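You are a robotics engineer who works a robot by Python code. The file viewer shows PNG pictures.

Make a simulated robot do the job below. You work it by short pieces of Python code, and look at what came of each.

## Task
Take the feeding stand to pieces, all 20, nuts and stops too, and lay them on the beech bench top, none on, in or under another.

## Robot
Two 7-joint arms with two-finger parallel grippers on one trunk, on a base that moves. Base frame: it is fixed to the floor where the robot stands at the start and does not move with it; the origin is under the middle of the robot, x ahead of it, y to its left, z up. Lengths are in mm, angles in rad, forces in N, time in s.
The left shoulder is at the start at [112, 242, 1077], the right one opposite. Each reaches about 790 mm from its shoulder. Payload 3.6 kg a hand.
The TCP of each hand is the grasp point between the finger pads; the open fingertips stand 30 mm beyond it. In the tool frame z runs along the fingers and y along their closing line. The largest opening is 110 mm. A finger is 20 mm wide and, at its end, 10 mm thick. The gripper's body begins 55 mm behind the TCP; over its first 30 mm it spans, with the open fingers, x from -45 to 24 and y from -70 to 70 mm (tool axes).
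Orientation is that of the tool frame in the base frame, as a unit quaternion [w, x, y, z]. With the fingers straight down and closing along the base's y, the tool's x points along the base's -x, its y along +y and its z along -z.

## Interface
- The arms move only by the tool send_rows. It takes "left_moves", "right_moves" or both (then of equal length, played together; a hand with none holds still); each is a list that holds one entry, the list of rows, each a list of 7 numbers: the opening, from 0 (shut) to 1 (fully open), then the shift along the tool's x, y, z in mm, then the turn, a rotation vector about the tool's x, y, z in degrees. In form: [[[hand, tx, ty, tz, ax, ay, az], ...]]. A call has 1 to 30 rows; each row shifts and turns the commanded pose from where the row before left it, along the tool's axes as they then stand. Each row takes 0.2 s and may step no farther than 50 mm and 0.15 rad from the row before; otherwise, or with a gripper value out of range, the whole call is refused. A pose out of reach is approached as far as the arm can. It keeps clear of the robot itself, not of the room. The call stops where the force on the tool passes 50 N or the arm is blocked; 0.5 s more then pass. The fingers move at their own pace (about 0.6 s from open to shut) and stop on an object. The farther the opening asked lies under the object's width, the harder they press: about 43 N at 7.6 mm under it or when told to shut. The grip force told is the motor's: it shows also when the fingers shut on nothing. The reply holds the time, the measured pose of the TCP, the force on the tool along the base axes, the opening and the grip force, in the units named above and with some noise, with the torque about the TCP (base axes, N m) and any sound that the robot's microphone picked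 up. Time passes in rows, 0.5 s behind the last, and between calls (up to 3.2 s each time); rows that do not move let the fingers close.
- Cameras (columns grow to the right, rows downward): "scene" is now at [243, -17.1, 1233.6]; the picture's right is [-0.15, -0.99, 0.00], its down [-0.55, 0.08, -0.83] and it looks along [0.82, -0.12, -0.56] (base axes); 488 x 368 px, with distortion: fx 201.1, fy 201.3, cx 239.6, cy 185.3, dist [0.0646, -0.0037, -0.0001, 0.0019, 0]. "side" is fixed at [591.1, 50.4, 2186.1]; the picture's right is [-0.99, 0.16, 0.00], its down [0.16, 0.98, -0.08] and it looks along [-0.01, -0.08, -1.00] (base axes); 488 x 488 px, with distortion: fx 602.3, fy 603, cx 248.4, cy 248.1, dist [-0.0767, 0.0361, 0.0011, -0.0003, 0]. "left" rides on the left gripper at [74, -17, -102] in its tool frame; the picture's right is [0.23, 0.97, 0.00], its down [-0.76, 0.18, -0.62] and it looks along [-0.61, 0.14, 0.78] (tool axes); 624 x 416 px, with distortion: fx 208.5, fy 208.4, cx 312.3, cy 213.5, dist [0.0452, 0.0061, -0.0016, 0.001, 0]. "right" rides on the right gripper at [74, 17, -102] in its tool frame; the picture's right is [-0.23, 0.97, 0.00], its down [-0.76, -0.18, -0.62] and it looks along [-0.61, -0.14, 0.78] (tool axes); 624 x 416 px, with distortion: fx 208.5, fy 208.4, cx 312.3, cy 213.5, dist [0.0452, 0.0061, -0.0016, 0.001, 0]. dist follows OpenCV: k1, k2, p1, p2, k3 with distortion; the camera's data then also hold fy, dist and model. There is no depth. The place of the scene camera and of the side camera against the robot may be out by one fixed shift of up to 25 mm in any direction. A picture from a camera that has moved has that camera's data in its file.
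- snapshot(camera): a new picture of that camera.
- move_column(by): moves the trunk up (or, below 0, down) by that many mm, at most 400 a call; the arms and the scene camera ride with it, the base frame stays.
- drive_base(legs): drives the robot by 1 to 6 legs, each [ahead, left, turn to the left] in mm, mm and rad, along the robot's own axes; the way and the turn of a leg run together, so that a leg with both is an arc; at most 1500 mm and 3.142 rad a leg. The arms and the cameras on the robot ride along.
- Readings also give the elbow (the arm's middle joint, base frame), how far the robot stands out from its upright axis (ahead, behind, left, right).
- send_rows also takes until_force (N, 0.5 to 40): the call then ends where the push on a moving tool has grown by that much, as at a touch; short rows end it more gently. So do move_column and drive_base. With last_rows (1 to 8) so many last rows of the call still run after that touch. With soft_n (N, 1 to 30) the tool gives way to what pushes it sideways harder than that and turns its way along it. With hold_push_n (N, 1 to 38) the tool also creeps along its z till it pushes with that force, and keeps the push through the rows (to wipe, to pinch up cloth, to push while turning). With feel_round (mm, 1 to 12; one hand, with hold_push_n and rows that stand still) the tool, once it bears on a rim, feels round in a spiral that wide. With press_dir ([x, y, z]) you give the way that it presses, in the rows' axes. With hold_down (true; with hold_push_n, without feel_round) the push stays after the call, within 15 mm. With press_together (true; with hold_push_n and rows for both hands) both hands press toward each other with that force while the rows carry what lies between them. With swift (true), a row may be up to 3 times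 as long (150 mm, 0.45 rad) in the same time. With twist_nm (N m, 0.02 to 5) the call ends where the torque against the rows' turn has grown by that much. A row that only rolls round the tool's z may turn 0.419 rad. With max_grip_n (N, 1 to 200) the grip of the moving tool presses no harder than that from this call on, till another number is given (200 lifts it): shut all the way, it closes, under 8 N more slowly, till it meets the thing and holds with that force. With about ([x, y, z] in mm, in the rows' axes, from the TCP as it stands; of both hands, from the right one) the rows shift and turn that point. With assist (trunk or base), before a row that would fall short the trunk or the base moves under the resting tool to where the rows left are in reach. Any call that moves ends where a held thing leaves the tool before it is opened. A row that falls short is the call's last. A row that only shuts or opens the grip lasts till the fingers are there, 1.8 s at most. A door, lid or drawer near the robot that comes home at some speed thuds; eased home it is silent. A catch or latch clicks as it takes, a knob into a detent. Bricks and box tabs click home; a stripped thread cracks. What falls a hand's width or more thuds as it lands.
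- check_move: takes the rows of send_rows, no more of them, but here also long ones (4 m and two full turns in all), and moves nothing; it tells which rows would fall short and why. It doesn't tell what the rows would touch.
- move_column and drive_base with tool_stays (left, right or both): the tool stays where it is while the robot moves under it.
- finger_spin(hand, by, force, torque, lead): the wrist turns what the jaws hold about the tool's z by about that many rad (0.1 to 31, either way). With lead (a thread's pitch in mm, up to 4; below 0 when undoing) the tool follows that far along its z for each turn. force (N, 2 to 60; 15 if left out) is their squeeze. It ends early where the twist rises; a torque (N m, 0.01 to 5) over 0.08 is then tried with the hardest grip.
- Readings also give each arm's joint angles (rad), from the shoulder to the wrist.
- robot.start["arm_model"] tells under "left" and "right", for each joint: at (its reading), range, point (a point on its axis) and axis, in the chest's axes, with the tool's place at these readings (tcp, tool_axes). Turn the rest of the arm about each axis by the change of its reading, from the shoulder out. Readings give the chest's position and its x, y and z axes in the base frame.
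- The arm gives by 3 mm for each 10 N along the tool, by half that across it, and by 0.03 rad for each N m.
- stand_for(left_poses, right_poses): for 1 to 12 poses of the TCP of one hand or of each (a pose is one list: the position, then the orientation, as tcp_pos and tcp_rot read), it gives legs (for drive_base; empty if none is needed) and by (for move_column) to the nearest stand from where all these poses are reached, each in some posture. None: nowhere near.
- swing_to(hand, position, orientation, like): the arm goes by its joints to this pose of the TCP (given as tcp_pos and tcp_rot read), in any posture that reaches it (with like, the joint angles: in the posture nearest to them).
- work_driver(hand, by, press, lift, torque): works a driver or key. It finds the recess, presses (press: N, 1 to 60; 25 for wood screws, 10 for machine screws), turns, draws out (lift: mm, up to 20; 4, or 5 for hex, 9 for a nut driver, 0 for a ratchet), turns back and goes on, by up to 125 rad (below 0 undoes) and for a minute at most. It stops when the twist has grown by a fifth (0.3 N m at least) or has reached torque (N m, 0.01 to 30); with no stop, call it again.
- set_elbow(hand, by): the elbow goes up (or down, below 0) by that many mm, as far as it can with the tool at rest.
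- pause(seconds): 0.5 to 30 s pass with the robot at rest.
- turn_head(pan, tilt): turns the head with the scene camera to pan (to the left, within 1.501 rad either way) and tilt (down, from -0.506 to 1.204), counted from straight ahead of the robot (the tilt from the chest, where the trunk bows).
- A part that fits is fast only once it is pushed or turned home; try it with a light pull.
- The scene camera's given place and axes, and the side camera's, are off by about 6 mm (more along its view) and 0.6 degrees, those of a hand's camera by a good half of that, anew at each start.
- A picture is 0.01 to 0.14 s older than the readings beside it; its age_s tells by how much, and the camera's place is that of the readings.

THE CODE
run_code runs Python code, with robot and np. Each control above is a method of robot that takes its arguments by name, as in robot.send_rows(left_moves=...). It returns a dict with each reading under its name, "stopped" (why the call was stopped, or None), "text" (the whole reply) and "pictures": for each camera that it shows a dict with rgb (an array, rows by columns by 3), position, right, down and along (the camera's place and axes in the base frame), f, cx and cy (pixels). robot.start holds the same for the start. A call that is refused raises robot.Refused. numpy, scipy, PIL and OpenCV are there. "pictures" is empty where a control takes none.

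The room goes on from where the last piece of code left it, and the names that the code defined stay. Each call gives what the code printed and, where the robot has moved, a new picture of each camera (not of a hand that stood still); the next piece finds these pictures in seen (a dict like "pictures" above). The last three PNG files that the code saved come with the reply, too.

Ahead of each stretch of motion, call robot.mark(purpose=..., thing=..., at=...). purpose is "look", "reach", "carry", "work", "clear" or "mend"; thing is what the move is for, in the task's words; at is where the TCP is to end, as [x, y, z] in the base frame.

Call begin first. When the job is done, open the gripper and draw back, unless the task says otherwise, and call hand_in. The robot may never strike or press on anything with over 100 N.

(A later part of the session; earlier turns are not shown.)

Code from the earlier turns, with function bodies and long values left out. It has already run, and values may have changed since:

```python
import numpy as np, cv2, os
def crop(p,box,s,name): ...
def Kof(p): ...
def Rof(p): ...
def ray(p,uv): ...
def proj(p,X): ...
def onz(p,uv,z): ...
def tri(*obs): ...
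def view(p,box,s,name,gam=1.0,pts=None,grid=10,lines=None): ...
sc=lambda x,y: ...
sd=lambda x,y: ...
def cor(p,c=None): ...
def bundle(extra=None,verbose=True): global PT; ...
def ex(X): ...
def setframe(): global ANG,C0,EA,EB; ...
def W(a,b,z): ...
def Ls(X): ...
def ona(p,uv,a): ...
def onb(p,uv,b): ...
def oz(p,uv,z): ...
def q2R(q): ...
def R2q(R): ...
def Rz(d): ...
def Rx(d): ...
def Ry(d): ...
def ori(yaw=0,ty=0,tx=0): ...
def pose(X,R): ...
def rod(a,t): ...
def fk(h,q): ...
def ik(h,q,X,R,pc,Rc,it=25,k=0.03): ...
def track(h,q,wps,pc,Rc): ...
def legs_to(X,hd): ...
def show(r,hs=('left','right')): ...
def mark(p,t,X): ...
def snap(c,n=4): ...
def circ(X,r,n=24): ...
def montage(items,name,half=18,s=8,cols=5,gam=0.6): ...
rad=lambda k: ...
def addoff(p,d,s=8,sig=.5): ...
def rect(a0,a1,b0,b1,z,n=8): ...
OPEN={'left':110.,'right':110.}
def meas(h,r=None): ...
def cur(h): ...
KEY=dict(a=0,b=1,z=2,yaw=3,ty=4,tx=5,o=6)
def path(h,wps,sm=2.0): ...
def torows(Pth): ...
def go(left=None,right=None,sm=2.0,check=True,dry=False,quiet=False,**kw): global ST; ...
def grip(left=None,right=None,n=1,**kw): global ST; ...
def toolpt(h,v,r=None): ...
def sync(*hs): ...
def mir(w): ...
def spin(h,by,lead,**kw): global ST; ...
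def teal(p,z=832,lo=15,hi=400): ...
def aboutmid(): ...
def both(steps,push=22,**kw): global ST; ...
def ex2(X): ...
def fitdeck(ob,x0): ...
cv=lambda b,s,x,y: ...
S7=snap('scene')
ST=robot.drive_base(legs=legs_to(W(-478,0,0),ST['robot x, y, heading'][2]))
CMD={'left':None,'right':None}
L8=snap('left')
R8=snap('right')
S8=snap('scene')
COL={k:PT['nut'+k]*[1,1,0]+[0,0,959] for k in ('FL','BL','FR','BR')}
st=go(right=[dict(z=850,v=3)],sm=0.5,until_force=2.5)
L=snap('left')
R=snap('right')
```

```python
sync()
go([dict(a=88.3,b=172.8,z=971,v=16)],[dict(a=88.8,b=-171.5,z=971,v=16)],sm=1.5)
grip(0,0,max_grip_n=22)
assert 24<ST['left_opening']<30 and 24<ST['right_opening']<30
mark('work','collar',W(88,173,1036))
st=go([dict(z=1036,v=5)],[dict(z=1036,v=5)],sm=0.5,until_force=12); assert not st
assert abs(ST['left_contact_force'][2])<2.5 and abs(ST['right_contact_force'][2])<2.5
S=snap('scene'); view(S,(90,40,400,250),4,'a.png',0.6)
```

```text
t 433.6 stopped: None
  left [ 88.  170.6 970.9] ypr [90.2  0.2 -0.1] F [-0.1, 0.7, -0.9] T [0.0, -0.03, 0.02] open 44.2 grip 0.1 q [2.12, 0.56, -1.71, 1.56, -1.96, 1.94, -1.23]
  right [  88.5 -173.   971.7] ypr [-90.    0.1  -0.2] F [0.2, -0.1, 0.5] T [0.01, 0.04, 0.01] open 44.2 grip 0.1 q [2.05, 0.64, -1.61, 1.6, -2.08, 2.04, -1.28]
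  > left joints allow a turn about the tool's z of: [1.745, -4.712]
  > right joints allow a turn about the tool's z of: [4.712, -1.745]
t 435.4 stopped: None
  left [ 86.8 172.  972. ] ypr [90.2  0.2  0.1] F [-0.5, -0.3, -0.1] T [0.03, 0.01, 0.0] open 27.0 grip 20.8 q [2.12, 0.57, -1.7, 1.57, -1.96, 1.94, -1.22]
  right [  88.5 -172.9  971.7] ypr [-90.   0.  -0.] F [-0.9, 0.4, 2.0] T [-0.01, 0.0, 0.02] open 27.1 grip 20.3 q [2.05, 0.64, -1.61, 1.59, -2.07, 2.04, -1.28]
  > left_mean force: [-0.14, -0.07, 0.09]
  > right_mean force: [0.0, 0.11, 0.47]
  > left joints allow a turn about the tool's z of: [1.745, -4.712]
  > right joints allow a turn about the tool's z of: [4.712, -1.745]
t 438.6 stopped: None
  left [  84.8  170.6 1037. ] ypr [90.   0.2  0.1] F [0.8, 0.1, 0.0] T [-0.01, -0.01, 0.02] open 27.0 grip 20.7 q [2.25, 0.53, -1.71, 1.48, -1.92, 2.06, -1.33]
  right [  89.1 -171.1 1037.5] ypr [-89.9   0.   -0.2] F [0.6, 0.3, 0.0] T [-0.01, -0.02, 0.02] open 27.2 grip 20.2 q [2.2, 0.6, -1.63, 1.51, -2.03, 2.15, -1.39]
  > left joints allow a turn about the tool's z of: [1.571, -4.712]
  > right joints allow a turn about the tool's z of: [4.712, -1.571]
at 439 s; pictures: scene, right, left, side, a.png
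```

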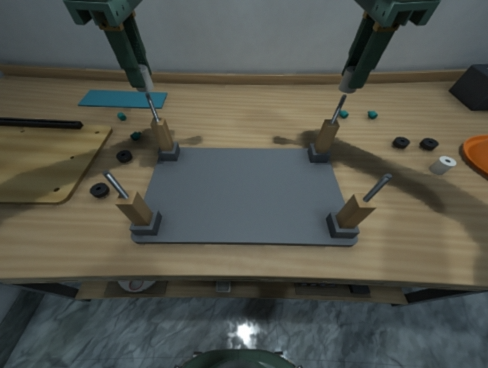

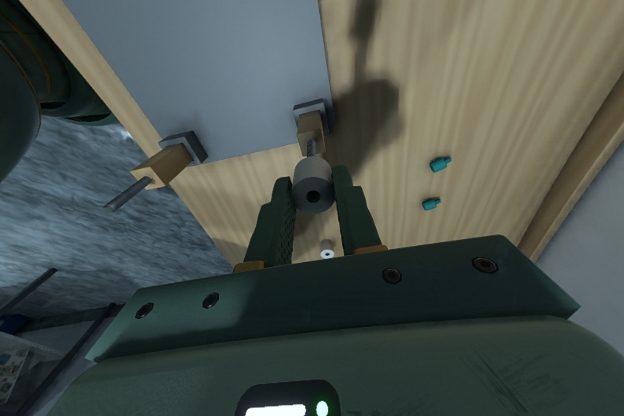

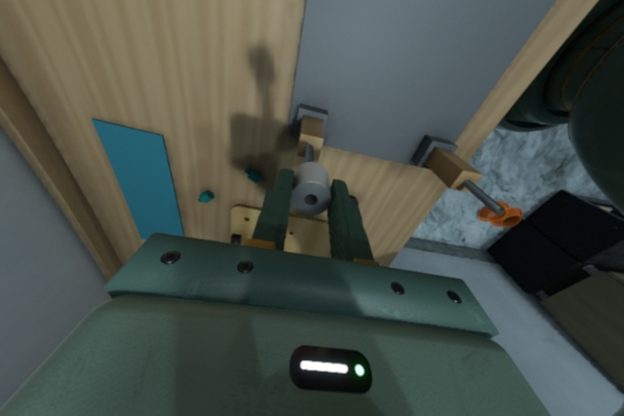

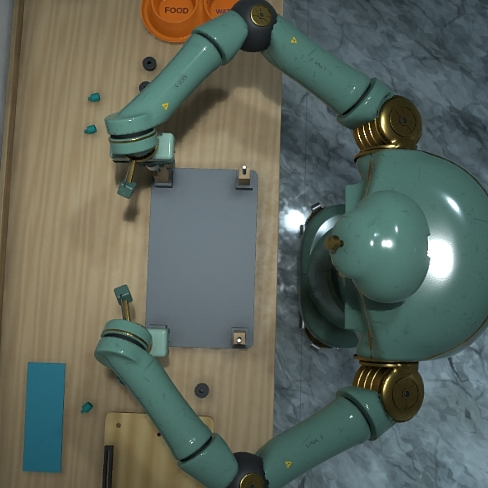

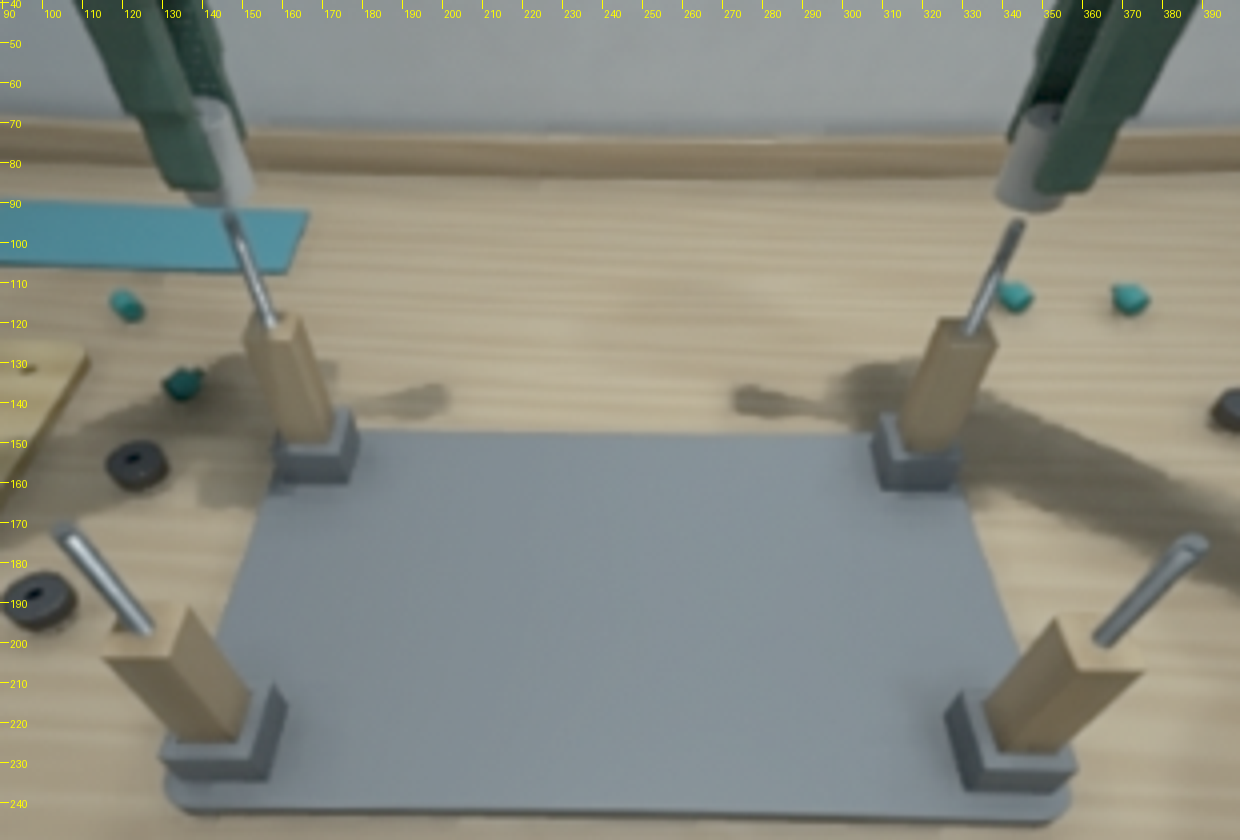

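```python
mark('carry','collar',W(-95,495,862))
sync()
go([dict(z=1046,b=195,v=20),dict(a=-20,b=380,z=1000,yaw=100,tx=0,ty=0),dict(a=-93,b=490,z=900,yaw=110),dict(a=-95,b=495,z=871,v=15)],
   [dict(z=1046,b=-195,v=20),dict(a=125,b=-315,z=1030,yaw=-90,tx=0,ty=0,v=28),dict(a=145,b=-320,z=898,v=28),dict(z=871,v=15)])
st=go(left=[dict(z=850,v=3)],sm=0.5,until_force=2.5); assert st
st=go(right=[dict(z=850,v=3)],sm=0.5,until_force=2.5); assert st
mark('clear','collar',W(-95,495,905))
go([dict(o=44,t=2)],[dict(o=44,t=2)],sm=0,check=False,quiet=True)
def coarse(h,wps):
    s=cur(h); S=[s.copy()]
    for w in wps:
        n=s.copy()
        for k,v in w.items():
            if k in KEY: n[KEY[k]]=v
        S+=[(s+n)/2,n]; s=n
    return torows(np.array(S))
for T_ in (55,65,75):
    w=[dict(z=905),dict(a=-92,b=260,z=950,yaw=90,ty=T_),dict(b=198,z=915),dict(z=960),dict(a=-120,b=340,z=920,ty=T_-60),dict(z=857,ty=T_-90),dict(z=920),dict(a=88,b=270,z=950,ty=T_),dict(b=198,z=915),dict(z=960),dict(a=-65,b=340,z=920,ty=T_-60),dict(z=857,ty=T_-90)]
    print(T_,robot.check_move(left_moves=[coarse('left',w)])['text'])
print(robot.check_move(right_moves=[coarse('right',[dict(z=1040),dict(a=0,b=-80),dict(b=30,z=860)])])['text'])
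```

```text
t 442.1 stopped: None
  left [-93.1 495.1 869.8] ypr [110.    0.1  -0.2] F [0.0, -0.1, -0.5] T [0.02, 0.01, -0.04] open 27.0 grip 20.3 q [2.24, 1.7, -1.98, 2.03, -2.24, 1.93, -1.52]
  right [ 143.5 -320.4  869. ] ypr [-89.9   0.   -0.2] F [-0.2, 0.0, -1.1] T [-0.01, 0.01, 0.03] open 27.2 grip 20.1 q [1.88, 0.8, -1.69, 1.31, -2.08, 1.8, -1.62]
  > left joints allow a turn about the tool's z of: [1.396, -4.538]
  > right joints allow a turn about the tool's z of: [4.887, -1.396]
t 443.6 stopped: stopped in row 5 (left hand): the force on the tool changed by as much as was asked; the commanded pose now lies on the row's line, as far along as the tool got
  left [-92.8 495.6 862.5] ypr [110.   -0.   -0.2] F [0.5, 0.2, -0.2] T [0.01, -0.03, 0.0] open 27.0 grip 20.8 q [2.22, 1.69, -1.99, 2.02, -2.24, 1.9, -1.5]
  > left joints allow a turn about the tool's z of: [1.396, -4.538]
  > stopped in row 5 (left hand): the force on the tool changed by as much as was asked; the commanded pose now lies on the row's line, as far along as the tool got
t 445.2 stopped: stopped in row 5 (right hand): the force on the tool changed by as much as was asked; the commanded pose now lies on the row's line, as far along as the tool got
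  right [ 145.6 -318.9  862.8] ypr [-90.    0.   -0.2] F [-0.6, -0.2, 0.6] T [0.01, -0.03, -0.01] open 27.2 grip 20.2 q [1.87, 0.8, -1.69, 1.3, -2.08, 1.78, -1.61]
  > right joints allow a turn about the tool's z of: [4.887, -1.396]
  > stopped in row 5 (right hand): the force on the tool changed by as much as was asked; the commanded pose now lies on the row's line, as far along as the tool got
55 every row is in reach
65 every row is in reach
75 every row is in reach
every row is in reach
at 446 s; pictures: scene, right, left, side
```

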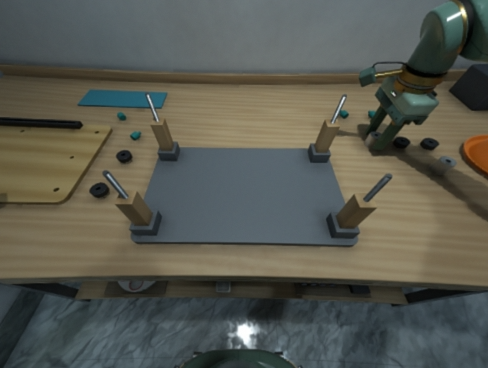

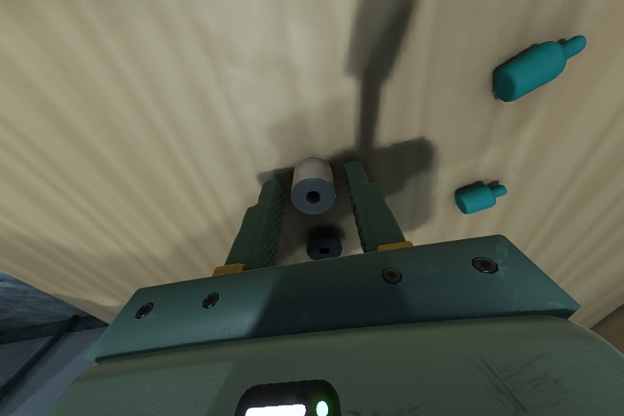

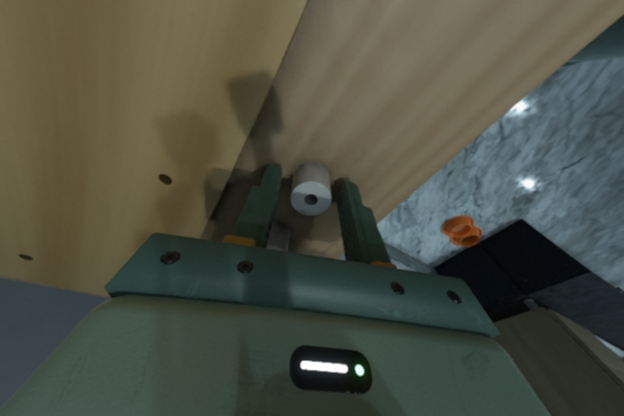

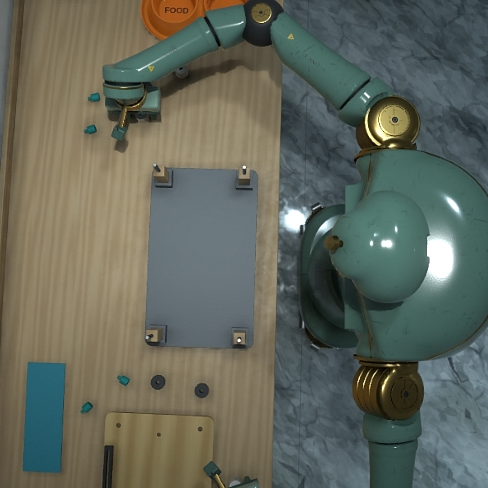

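```python
mark('reach','leg',W(-92,196,914))
sync()
go([dict(z=905,v=18),dict(a=-92,b=400,z=950,yaw=98,ty=28,tx=0,o=48),dict(b=275,z=946,yaw=90,ty=68),dict(b=243,z=933.4,v=14)],
   [dict(z=905,v=18),dict(a=110,b=-310,z=1045,o=44,yaw=-90,ty=0,tx=0),dict(a=5,b=-70,z=1045,o=0),dict(a=0,b=20,z=920),dict(z=870,v=18)])
L=snap('left')
def legbox(a,b): return [[W(a+i*12,b+j*12,z) for z in (853,929)] for i in (-1,1) for j in (-1,1)]+[rect(a-12,a+12,b-12,b+12,929,2)]
view(L,(220,40,410,260),5,'a.png',0.6,lines=[proj(cor(L),s) for s in legbox(-92,173)],pts=proj(cor(L),[W(-92,173,984)]))
```

```text
t 450.9 stopped: None
  left [-92.  243.1 933.4] ypr [90.5 67.9 -0.5] F [0.7, 0.0, 0.0] T [0.05, 0.01, 0.02] open 46.9 grip 0.2 q [2.25, 1.56, -2.23, 2.19, -0.76, 1.07, -1.82]
  right [ -0.4  19.1 870.1] ypr [-90.    0.1   0.1] F [-0.8, 0.0, 0.8] T [0.04, 0.02, 0.01] open 0.1 grip 23.7 q [1.8, 0.21, -1.57, 1.7, -2.22, 1.91, -0.68]
  > left joints allow a turn about the tool's z of: [1.047, -4.712]
  > right joints allow a turn about the tool's z of: [4.014, -2.443]
at 451 s; pictures: scene, right, left, side, a.png
```

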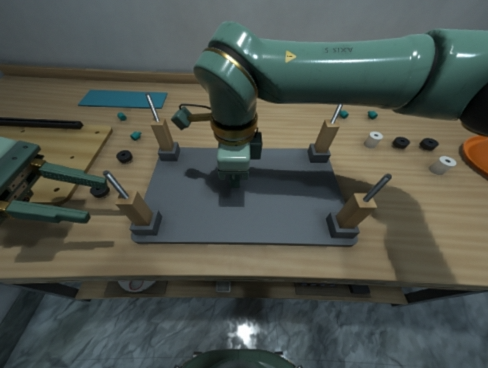

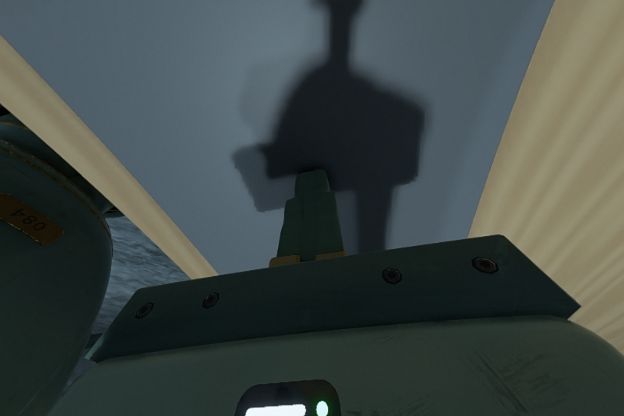

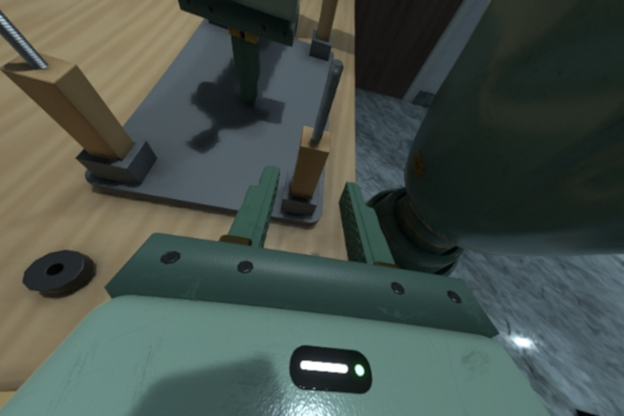

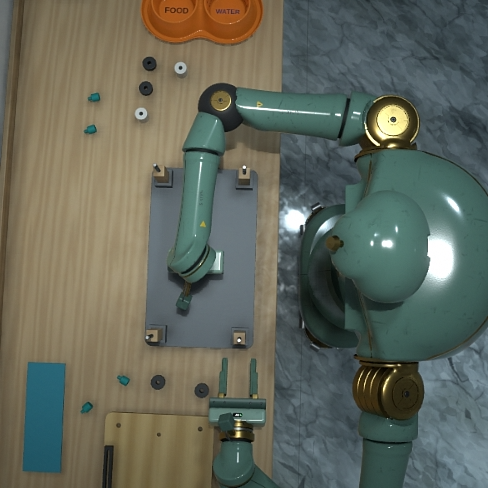

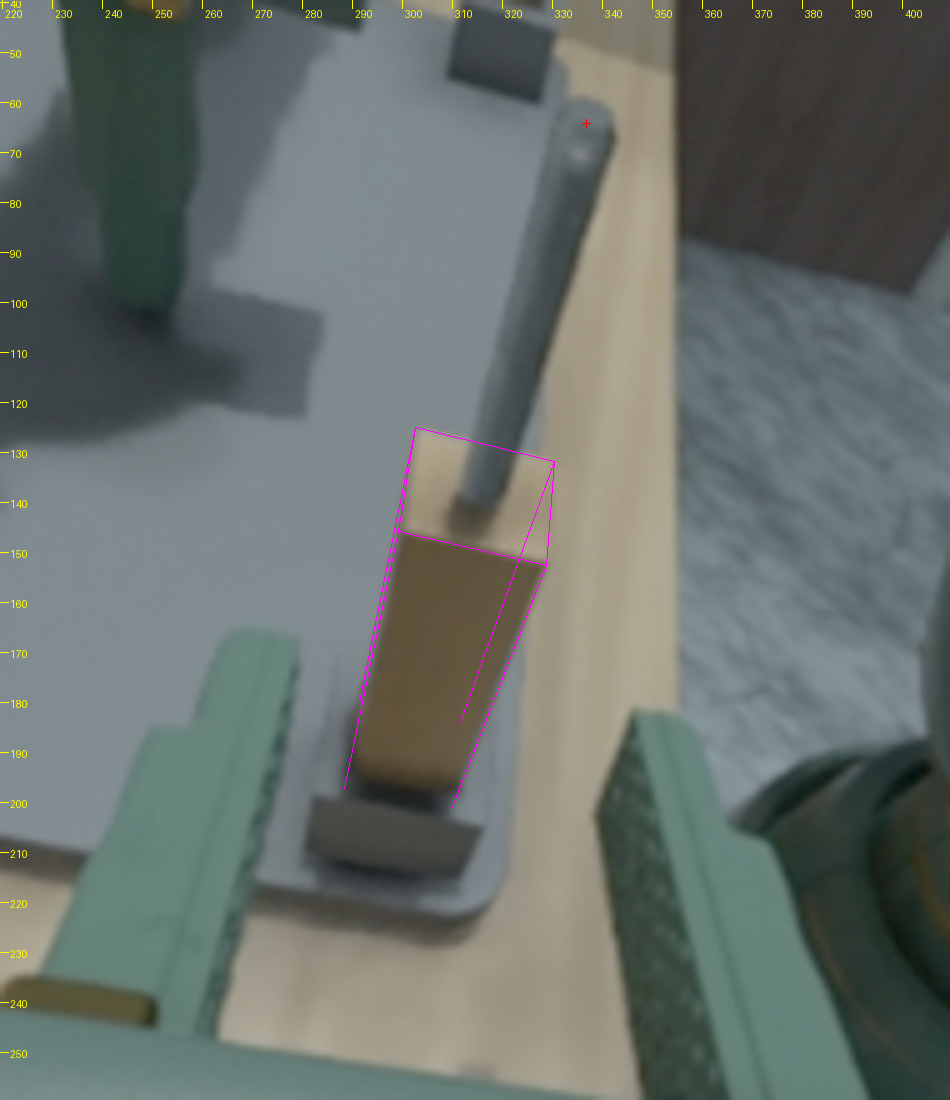

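```python
mark('work','base',W(0,20,860))
ST=robot.send_rows(right_moves=[[[0,0,0,4,0,0,0],[0,0,0,3,0,0,0]]+[[0,0,0,0,0,0,0]]*5],hold_push_n=20,hold_down=True); CMD['right']=None; show(ST,['right'])
mark('reach','leg',W(-92,196,914))
sync('left')
go(left=[dict(a=-92,b=196,z=914.4,v=14)],sm=1.5)
grip(left=0,max_grip_n=200)
mark('work','leg',W(-92,196,955))
st=go(left=[dict(dz=9,v=2.5),dict(dz=32,v=5)],sm=0.5,until_force=30); show(ST,['right'])
```

```text
t 452.7 stopped: None
  right [ -0.3  19.1 864. ] ypr [-90.   -0.2  -0. ] F [-1.6, -2.0, 20.3] T [-0.11, 0.06, 0.02] open 0.1 grip 23.6 q [1.78, 0.21, -1.58, 1.7, -2.23, 1.9, -0.68]
  > left_mean force: [-0.08, 0.06, -0.12]
  > right_mean force: [-1.64, -2.99, 21.91]
  > right_still pressing with: 20
  > right joints allow a turn about the tool's z of: [4.014, -2.443]
t 455.0 stopped: None
  left [-91.2 195.6 915.4] ypr [90.  67.9 -0. ] F [-0.5, 0.9, -0.3] T [-0.02, 0.0, -0.01] open 46.9 grip 0.0 q [2.05, 1.43, -2.13, 2.24, -0.67, 0.82, -1.78]
  > right_still pressing with: 20
  > left joints allow a turn about the tool's z of: [1.222, -4.887]
t 455.6 stopped: None
  left [-91.6 195.4 915.6] ypr [90.  67.9 -0. ] F [-0.7, 0.8, 0.9] T [0.04, 0.01, -0.03] open 22.7 grip 43.1 q [2.05, 1.43, -2.13, 2.25, -0.67, 0.82, -1.78]
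  > left_mean force: [-0.54, 0.18, 0.03]
  > right_mean force: [-1.33, -2.81, 19.72]
  > right_still pressing with: 20
  > left joints allow a turn about the tool's z of: [1.222, -4.887]
t 458.2 stopped: None
  left [-90.6 196.5 955.9] ypr [89.8 68.   0.1] F [0.5, -0.4, -0.5] T [0.01, 0.0, 0.01] open 22.7 grip 43.2 q [2.13, 1.46, -2.05, 2.28, -0.72, 0.89, -1.64]
  > right_still pressing with: 20
  > left joints allow a turn about the tool's z of: [1.396, -4.712]
t 458.2 stopped: None
  right [ -0.3  19.1 864. ] ypr [-90.    0.   -0.2] F [-1.1, -3.1, 19.9] T [-0.13, 0.07, -0.02] open 0.1 grip 24.2 q [1.79, 0.21, -1.58, 1.7, -2.23, 1.9, -0.68]
  > right_still pressing with: 20
  > left joints allow a turn about the tool's z of: [1.396, -4.712]
at 458 s; pictures: scene, right, left, side
```

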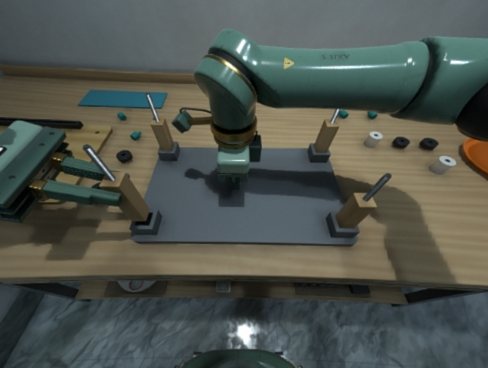

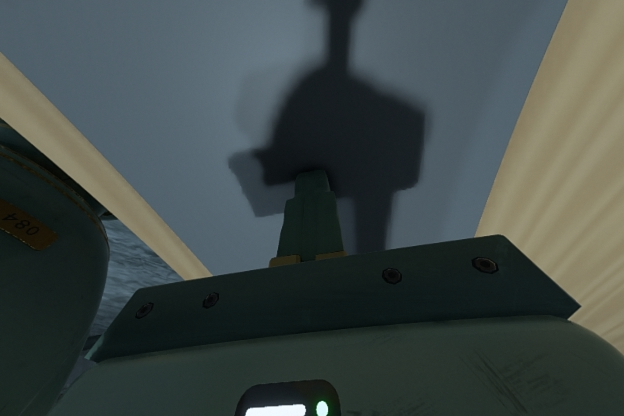

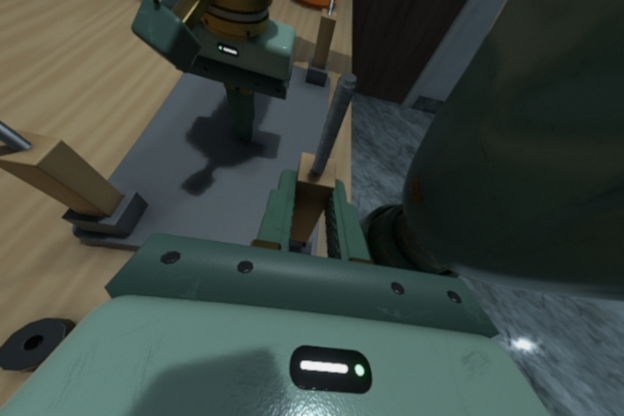

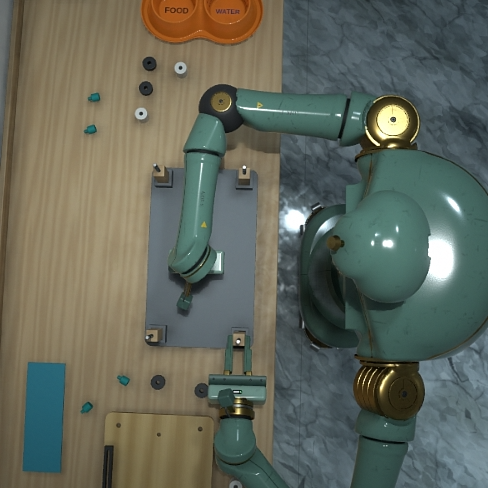

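```python
mark('carry','leg',W(-128,335,855))
sync('left')
go(left=[dict(z=968,b=215,v=18),dict(a=-125,b=330,z=915,ty=-10,yaw=90,tx=0),dict(a=-128,b=335,z=885,ty=-22,v=20),dict(z=864,v=12)])
st=go(left=[dict(z=846,v=3)],sm=0.5,until_force=3); assert st
view(snap('left'),(200,20,430,280),4,'a.png',0.6)
mark('clear','leg',W(-128,325,895))
go(left=[dict(o=40,t=2)],sm=0,check=False,quiet=True)
mark('reach','leg',W(88.5,196,914))
sync('left')
go(left=[dict(z=895,db=-8,v=16),dict(a=20,b=320,z=955,ty=30,o=48,yaw=90,tx=0),dict(a=88.5,b=275,z=946,ty=68),dict(b=243,z=933.4,v=14)])
L=snap('left'); view(L,(220,40,410,260),5,'b.png',0.6,lines=[proj(cor(L),s) for s in legbox(88.5,173)],pts=proj(cor(L),[W(88.5,173,984)]))
```

```text
t 462.1 stopped: None
  left [-125.1  334.8  864.7] ypr [ 90.2 -21.8  -0.3] F [-0.6, 0.3, -0.3] T [0.01, 0.0, -0.01] open 22.6 grip 42.5 q [2.26, 1.14, -2.19, 2.51, -2.43, 2.05, -0.93]
  > right_still pressing with: 20
  > left joints allow a turn about the tool's z of: [0.0, 0.0]
t 463.6 stopped: stopped in row 5 (left hand): the force on the tool changed by as much as was asked; the commanded pose now lies on the row's line, as far along as the tool got
  left [-126.8  334.6  854.6] ypr [ 90.2 -21.8  -0.3] F [-0.2, 0.9, 0.4] T [0.03, 0.01, 0.03] open 22.6 grip 42.9 q [2.23, 1.14, -2.2, 2.51, -2.46, 2.03, -0.91]
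  > right_still pressing with: 20
  > left joints allow a turn about the tool's z of: [2.269, -4.189]
  > stopped in row 5 (left hand): the force on the tool changed by as much as was asked; the commanded pose now lies on the row's line, as far along as the tool got
t 465.1 stopped: None
  left [-124.6  328.8  876.4] ypr [ 89.8 -21.9  -0.1] F [-0.8, 0.1, -0.3] T [-0.04, -0.02, -0.01] open 39.9 grip 0.1 q [2.28, 1.12, -2.16, 2.51, -2.4, 2.08, -0.94]
  > left hand out of reach, approached as far as the arm can: row 3 (row 3: joint 4 at its end (1 is at the shoulder); short by 8.0 mm and 0.0 rad)
  > right_still pressing with: 20
  > left joints allow a turn about the tool's z of: [2.269, -4.363]
at 465 s; pictures: scene, left, side, a.png, b.png
```

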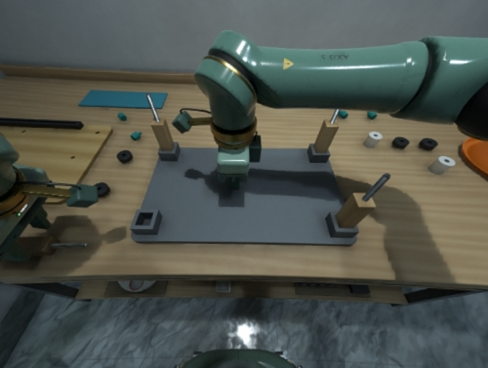

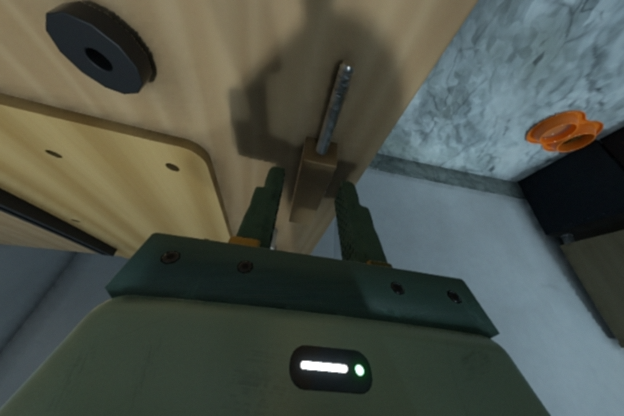

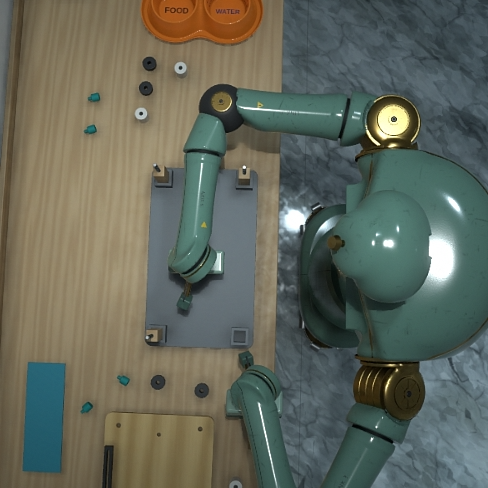

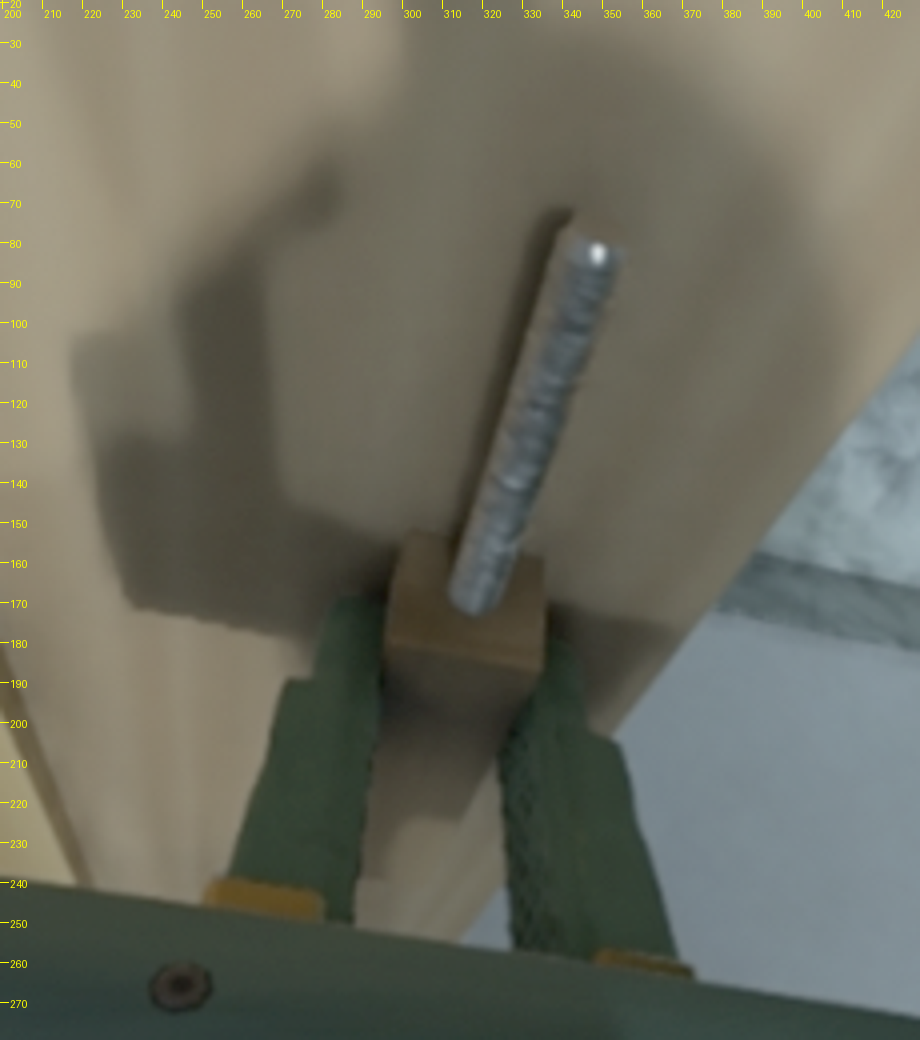

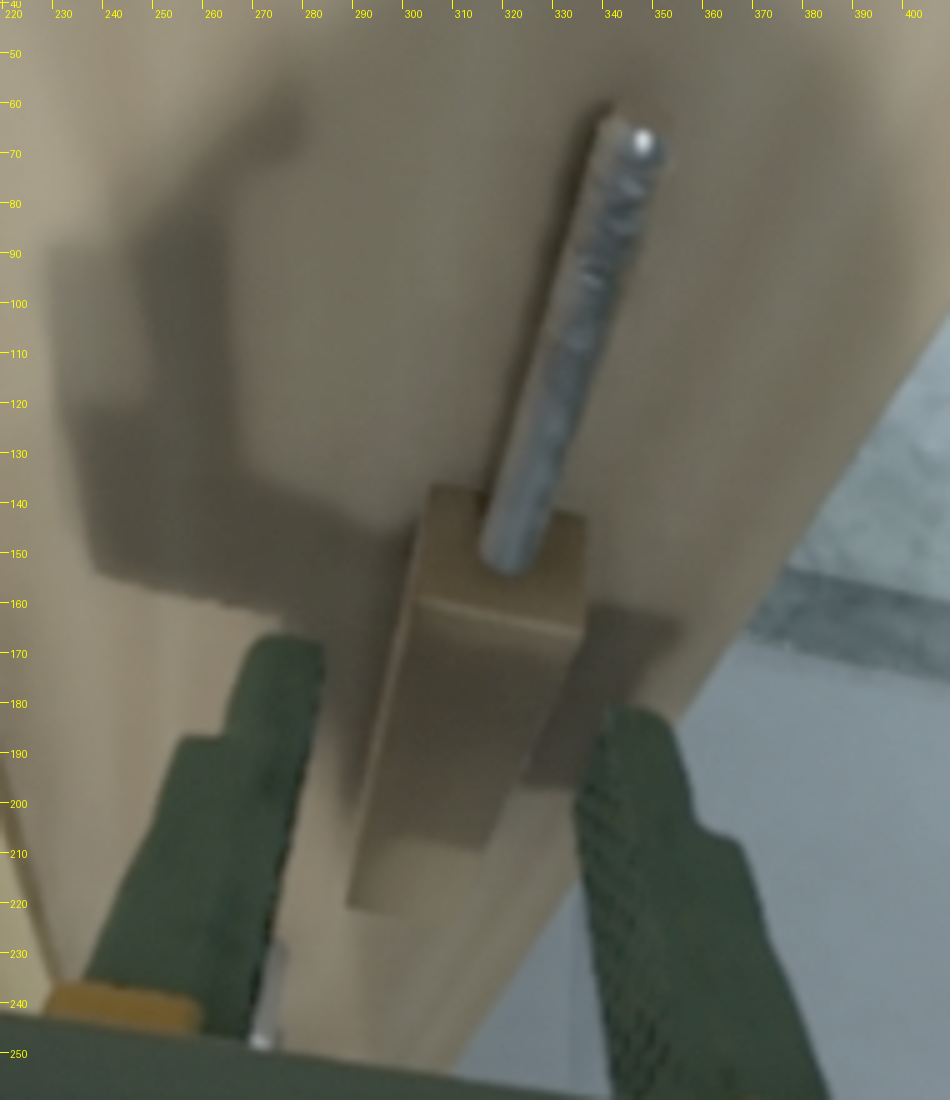

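```python
_go=go
def go(left=None,right=None,**kw):
    s=_go(left,right,**kw)
    if not kw.get('dry') and 'out of reach' in ST['text']:
        CMD['left']=CMD['right']=None; raise RuntimeError('fell short')
    return s
CMD['left']=None; OPEN['left']=40
go(left=[dict(z=897,da=7,db=10,ty=-16,v=14),dict(a=20,b=330,z=955,ty=30,o=48,yaw=90,tx=0),dict(a=88.5,b=275,z=946,ty=68),dict(b=243,z=933.4,v=14)])
L=snap('left'); view(L,(220,40,410,260),5,'b.png',0.6,lines=[proj(cor(L),s) for s in legbox(88.5,173)],pts=proj(cor(L),[W(88.5,173,984)]))
```

```text
t 469.0 stopped: None
  left [ 89.7 246.1 934.9] ypr [90.8 67.8 -0.5] F [-0.1, -0.3, 0.3] T [0.01, 0.01, -0.01] open 49.2 grip 0.1 q [1.75, 1.03, -1.68, 1.43, -0.74, 1.35, -1.97]
  > right_still pressing with: 20
  > left joints allow a turn about the tool's z of: [1.047, -5.411]
at 469 s; pictures: scene, left, side, b.png
```

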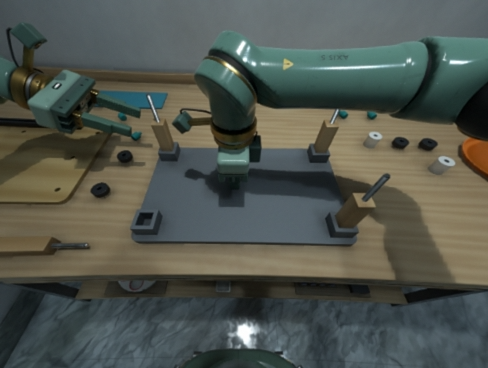

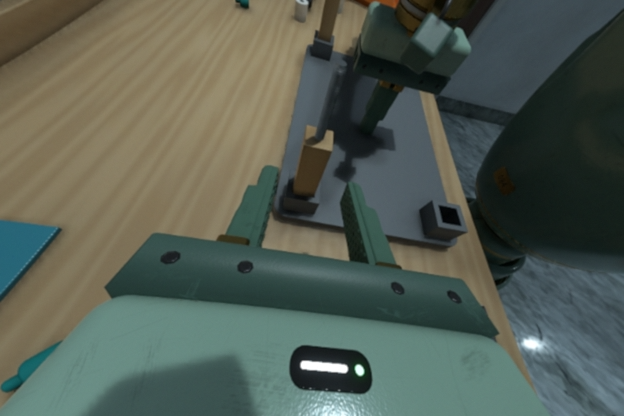

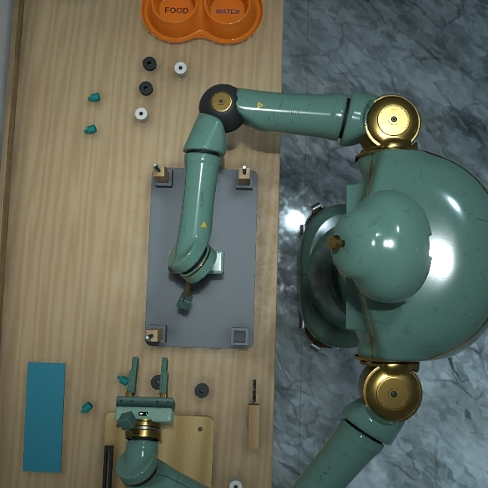

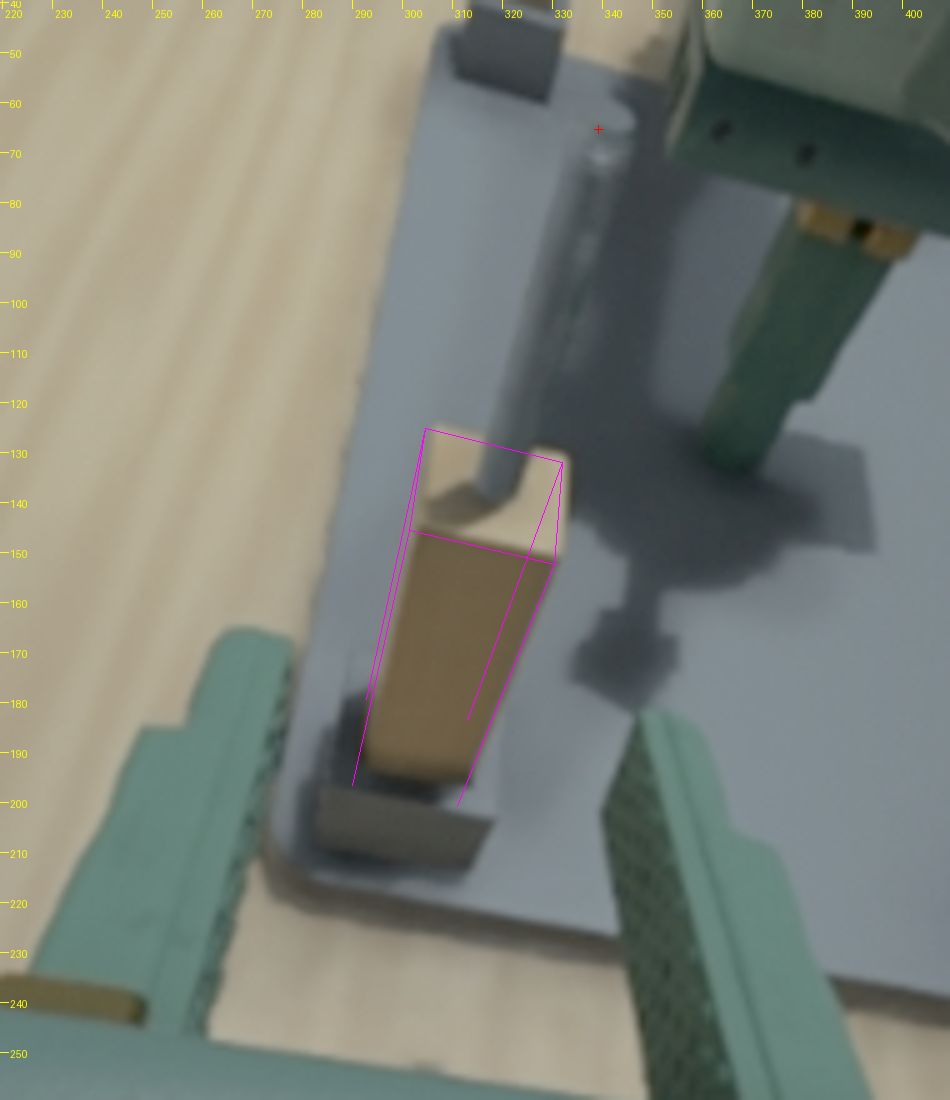

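```python
sync('left')
go(left=[dict(a=87.5,b=195.7,z=914.4,v=14)],sm=1.5)
grip(left=0)
mark('work','leg',W(87.5,196,955))
st=go(left=[dict(dz=9,v=3),dict(dz=32,v=5)],sm=0.5,until_force=6)
T=snap('side'); print('deck front',oz(T,(214,425),830),'leg',oz(T,(249,425),844),oz(T,(259.5,425),844),oz(T,(255,379),832),oz(T,(253,449),844),'collar',oz(T,(236,486),850))
```

```text
t 470.4 stopped: None
  left [ 87.2 194.3 914.2] ypr [90.6 67.8 -0.4] F [-0.3, -0.4, -0.7] T [-0.02, -0.03, 0.0] open 49.2 grip 0.1 q [1.73, 0.96, -1.7, 1.5, -0.69, 1.16, -1.9]
  > right_still pressing with: 20
  > left joints allow a turn about the tool's z of: [1.222, -5.411]
t 471.0 stopped: None
  left [ 86.7 194.4 914.5] ypr [90.4 67.8 -0.1] F [0.4, 0.5, 0.1] T [-0.01, -0.06, 0.04] open 23.0 grip 43.4 q [1.73, 0.97, -1.7, 1.51, -0.69, 1.16, -1.9]
  > left_mean force: [0.16, -0.12, 0.16]
  > right_mean force: [-1.31, -2.3, 20.06]
  > right_still pressing with: 20
  > left joints allow a turn about the tool's z of: [1.222, -5.411]
t 473.4 stopped: None
  left [ 87.4 196.4 955.2] ypr [90.4 67.8 -0.4] F [0.1, -0.3, -0.5] T [-0.01, 0.04, 0.0] open 23.0 grip 42.9 q [1.8, 0.99, -1.68, 1.54, -0.72, 1.2, -1.81]
  > right_still pressing with: 20
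  > left joints allow a turn about the tool's z of: [1.222, -5.236]
deck front [-40.8 371.2 830. ] leg [-117.7  366.1  844. ] [-140.6  365.5  844. ] [-128.3  268.   832. ] [-127.9  417.5  844. ] collar [-93.2 496.1 850. ]
at 473 s; pictures: scene, left, side
```

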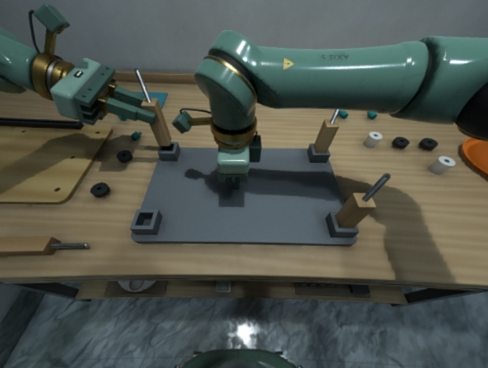

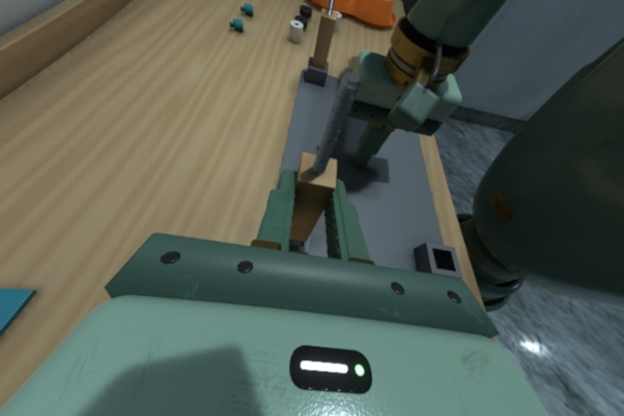

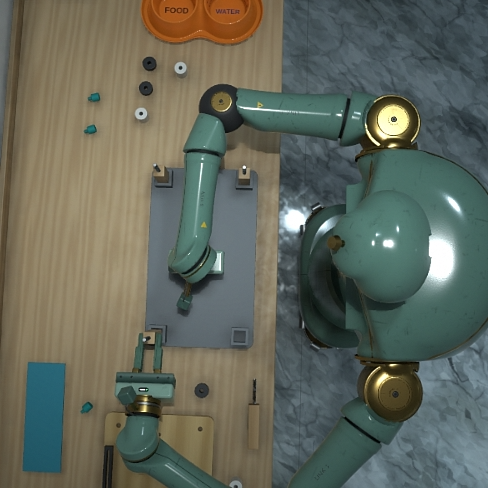

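```python
mark('carry','leg',W(-78,330,855))
sync('left'); CMD['right']=meas('right'); CMD['right'][2]-=5
go([dict(z=968,b=215,v=18),dict(a=-60,b=330,z=920,ty=-10,yaw=90,tx=0),dict(a=-78.5,b=330,z=885,ty=-22,v=20),dict(z=866,v=12)],
   [dict(z=900,v=18),dict(a=0,b=-80,z=1035,o=20),dict(a=-10,b=-250,z=1030,ty=30,o=48,yaw=-90,tx=0),dict(a=-92,b=-280,z=950,ty=68),dict(b=-241,z=933.4,v=14)])
R=snap('right'); view(R,(220,40,410,260),5,'b.png',0.6,lines=[proj(cor(R),s) for s in legbox(-92,-171)],pts=proj(cor(R),[W(-92,-171,984)]))
sync('left')
st=go(left=[dict(z=846,v=3)],sm=0.5,until_force=3); assert st
mark('clear','leg',W(-78,335,900))
go(left=[dict(o=36,t=2)],sm=0,check=False,quiet=True)
```

```text
t 478.7 stopped: None
  left [-78.6 328.7 867. ] ypr [ 90.1 -21.6  -0.2] F [0.0, 0.3, -0.3] T [0.0, -0.01, -0.02] open 22.9 grip 42.6 q [2.32, 1.01, -2.25, 2.34, -2.3, 1.91, -0.93]
  right [ -92.5 -240.8  930.5] ypr [-90.   68.3   0. ] F [0.1, -0.1, 0.2] T [-0.01, -0.02, -0.01] open 48.9 grip 0.0 q [1.35, 1.62, -1.36, 2.17, -0.74, 1.11, -1.9]
  > left joints allow a turn about the tool's z of: [2.094, -4.363]
  > right joints allow a turn about the tool's z of: [4.887, -1.047]
t 480.5 stopped: stopped in row 6 (left hand): the force on the tool changed by as much as was asked; the commanded pose now lies on the row's line, as far along as the tool got
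  left [-78.9 329.7 855.4] ypr [ 90.1 -21.6  -0.2] F [-0.2, -0.5, -0.7] T [-0.02, -0.05, 0.01] open 22.9 grip 42.9 q [2.29, 1.01, -2.26, 2.33, -2.32, 1.89, -0.91]
  > left joints allow a turn about the tool's z of: [2.269, -4.363]
  > stopped in row 6 (left hand): the force on the tool changed by as much as was asked; the commanded pose now lies on the row's line, as far along as the tool got
at 482 s; pictures: scene, right, left, side, b.png
```

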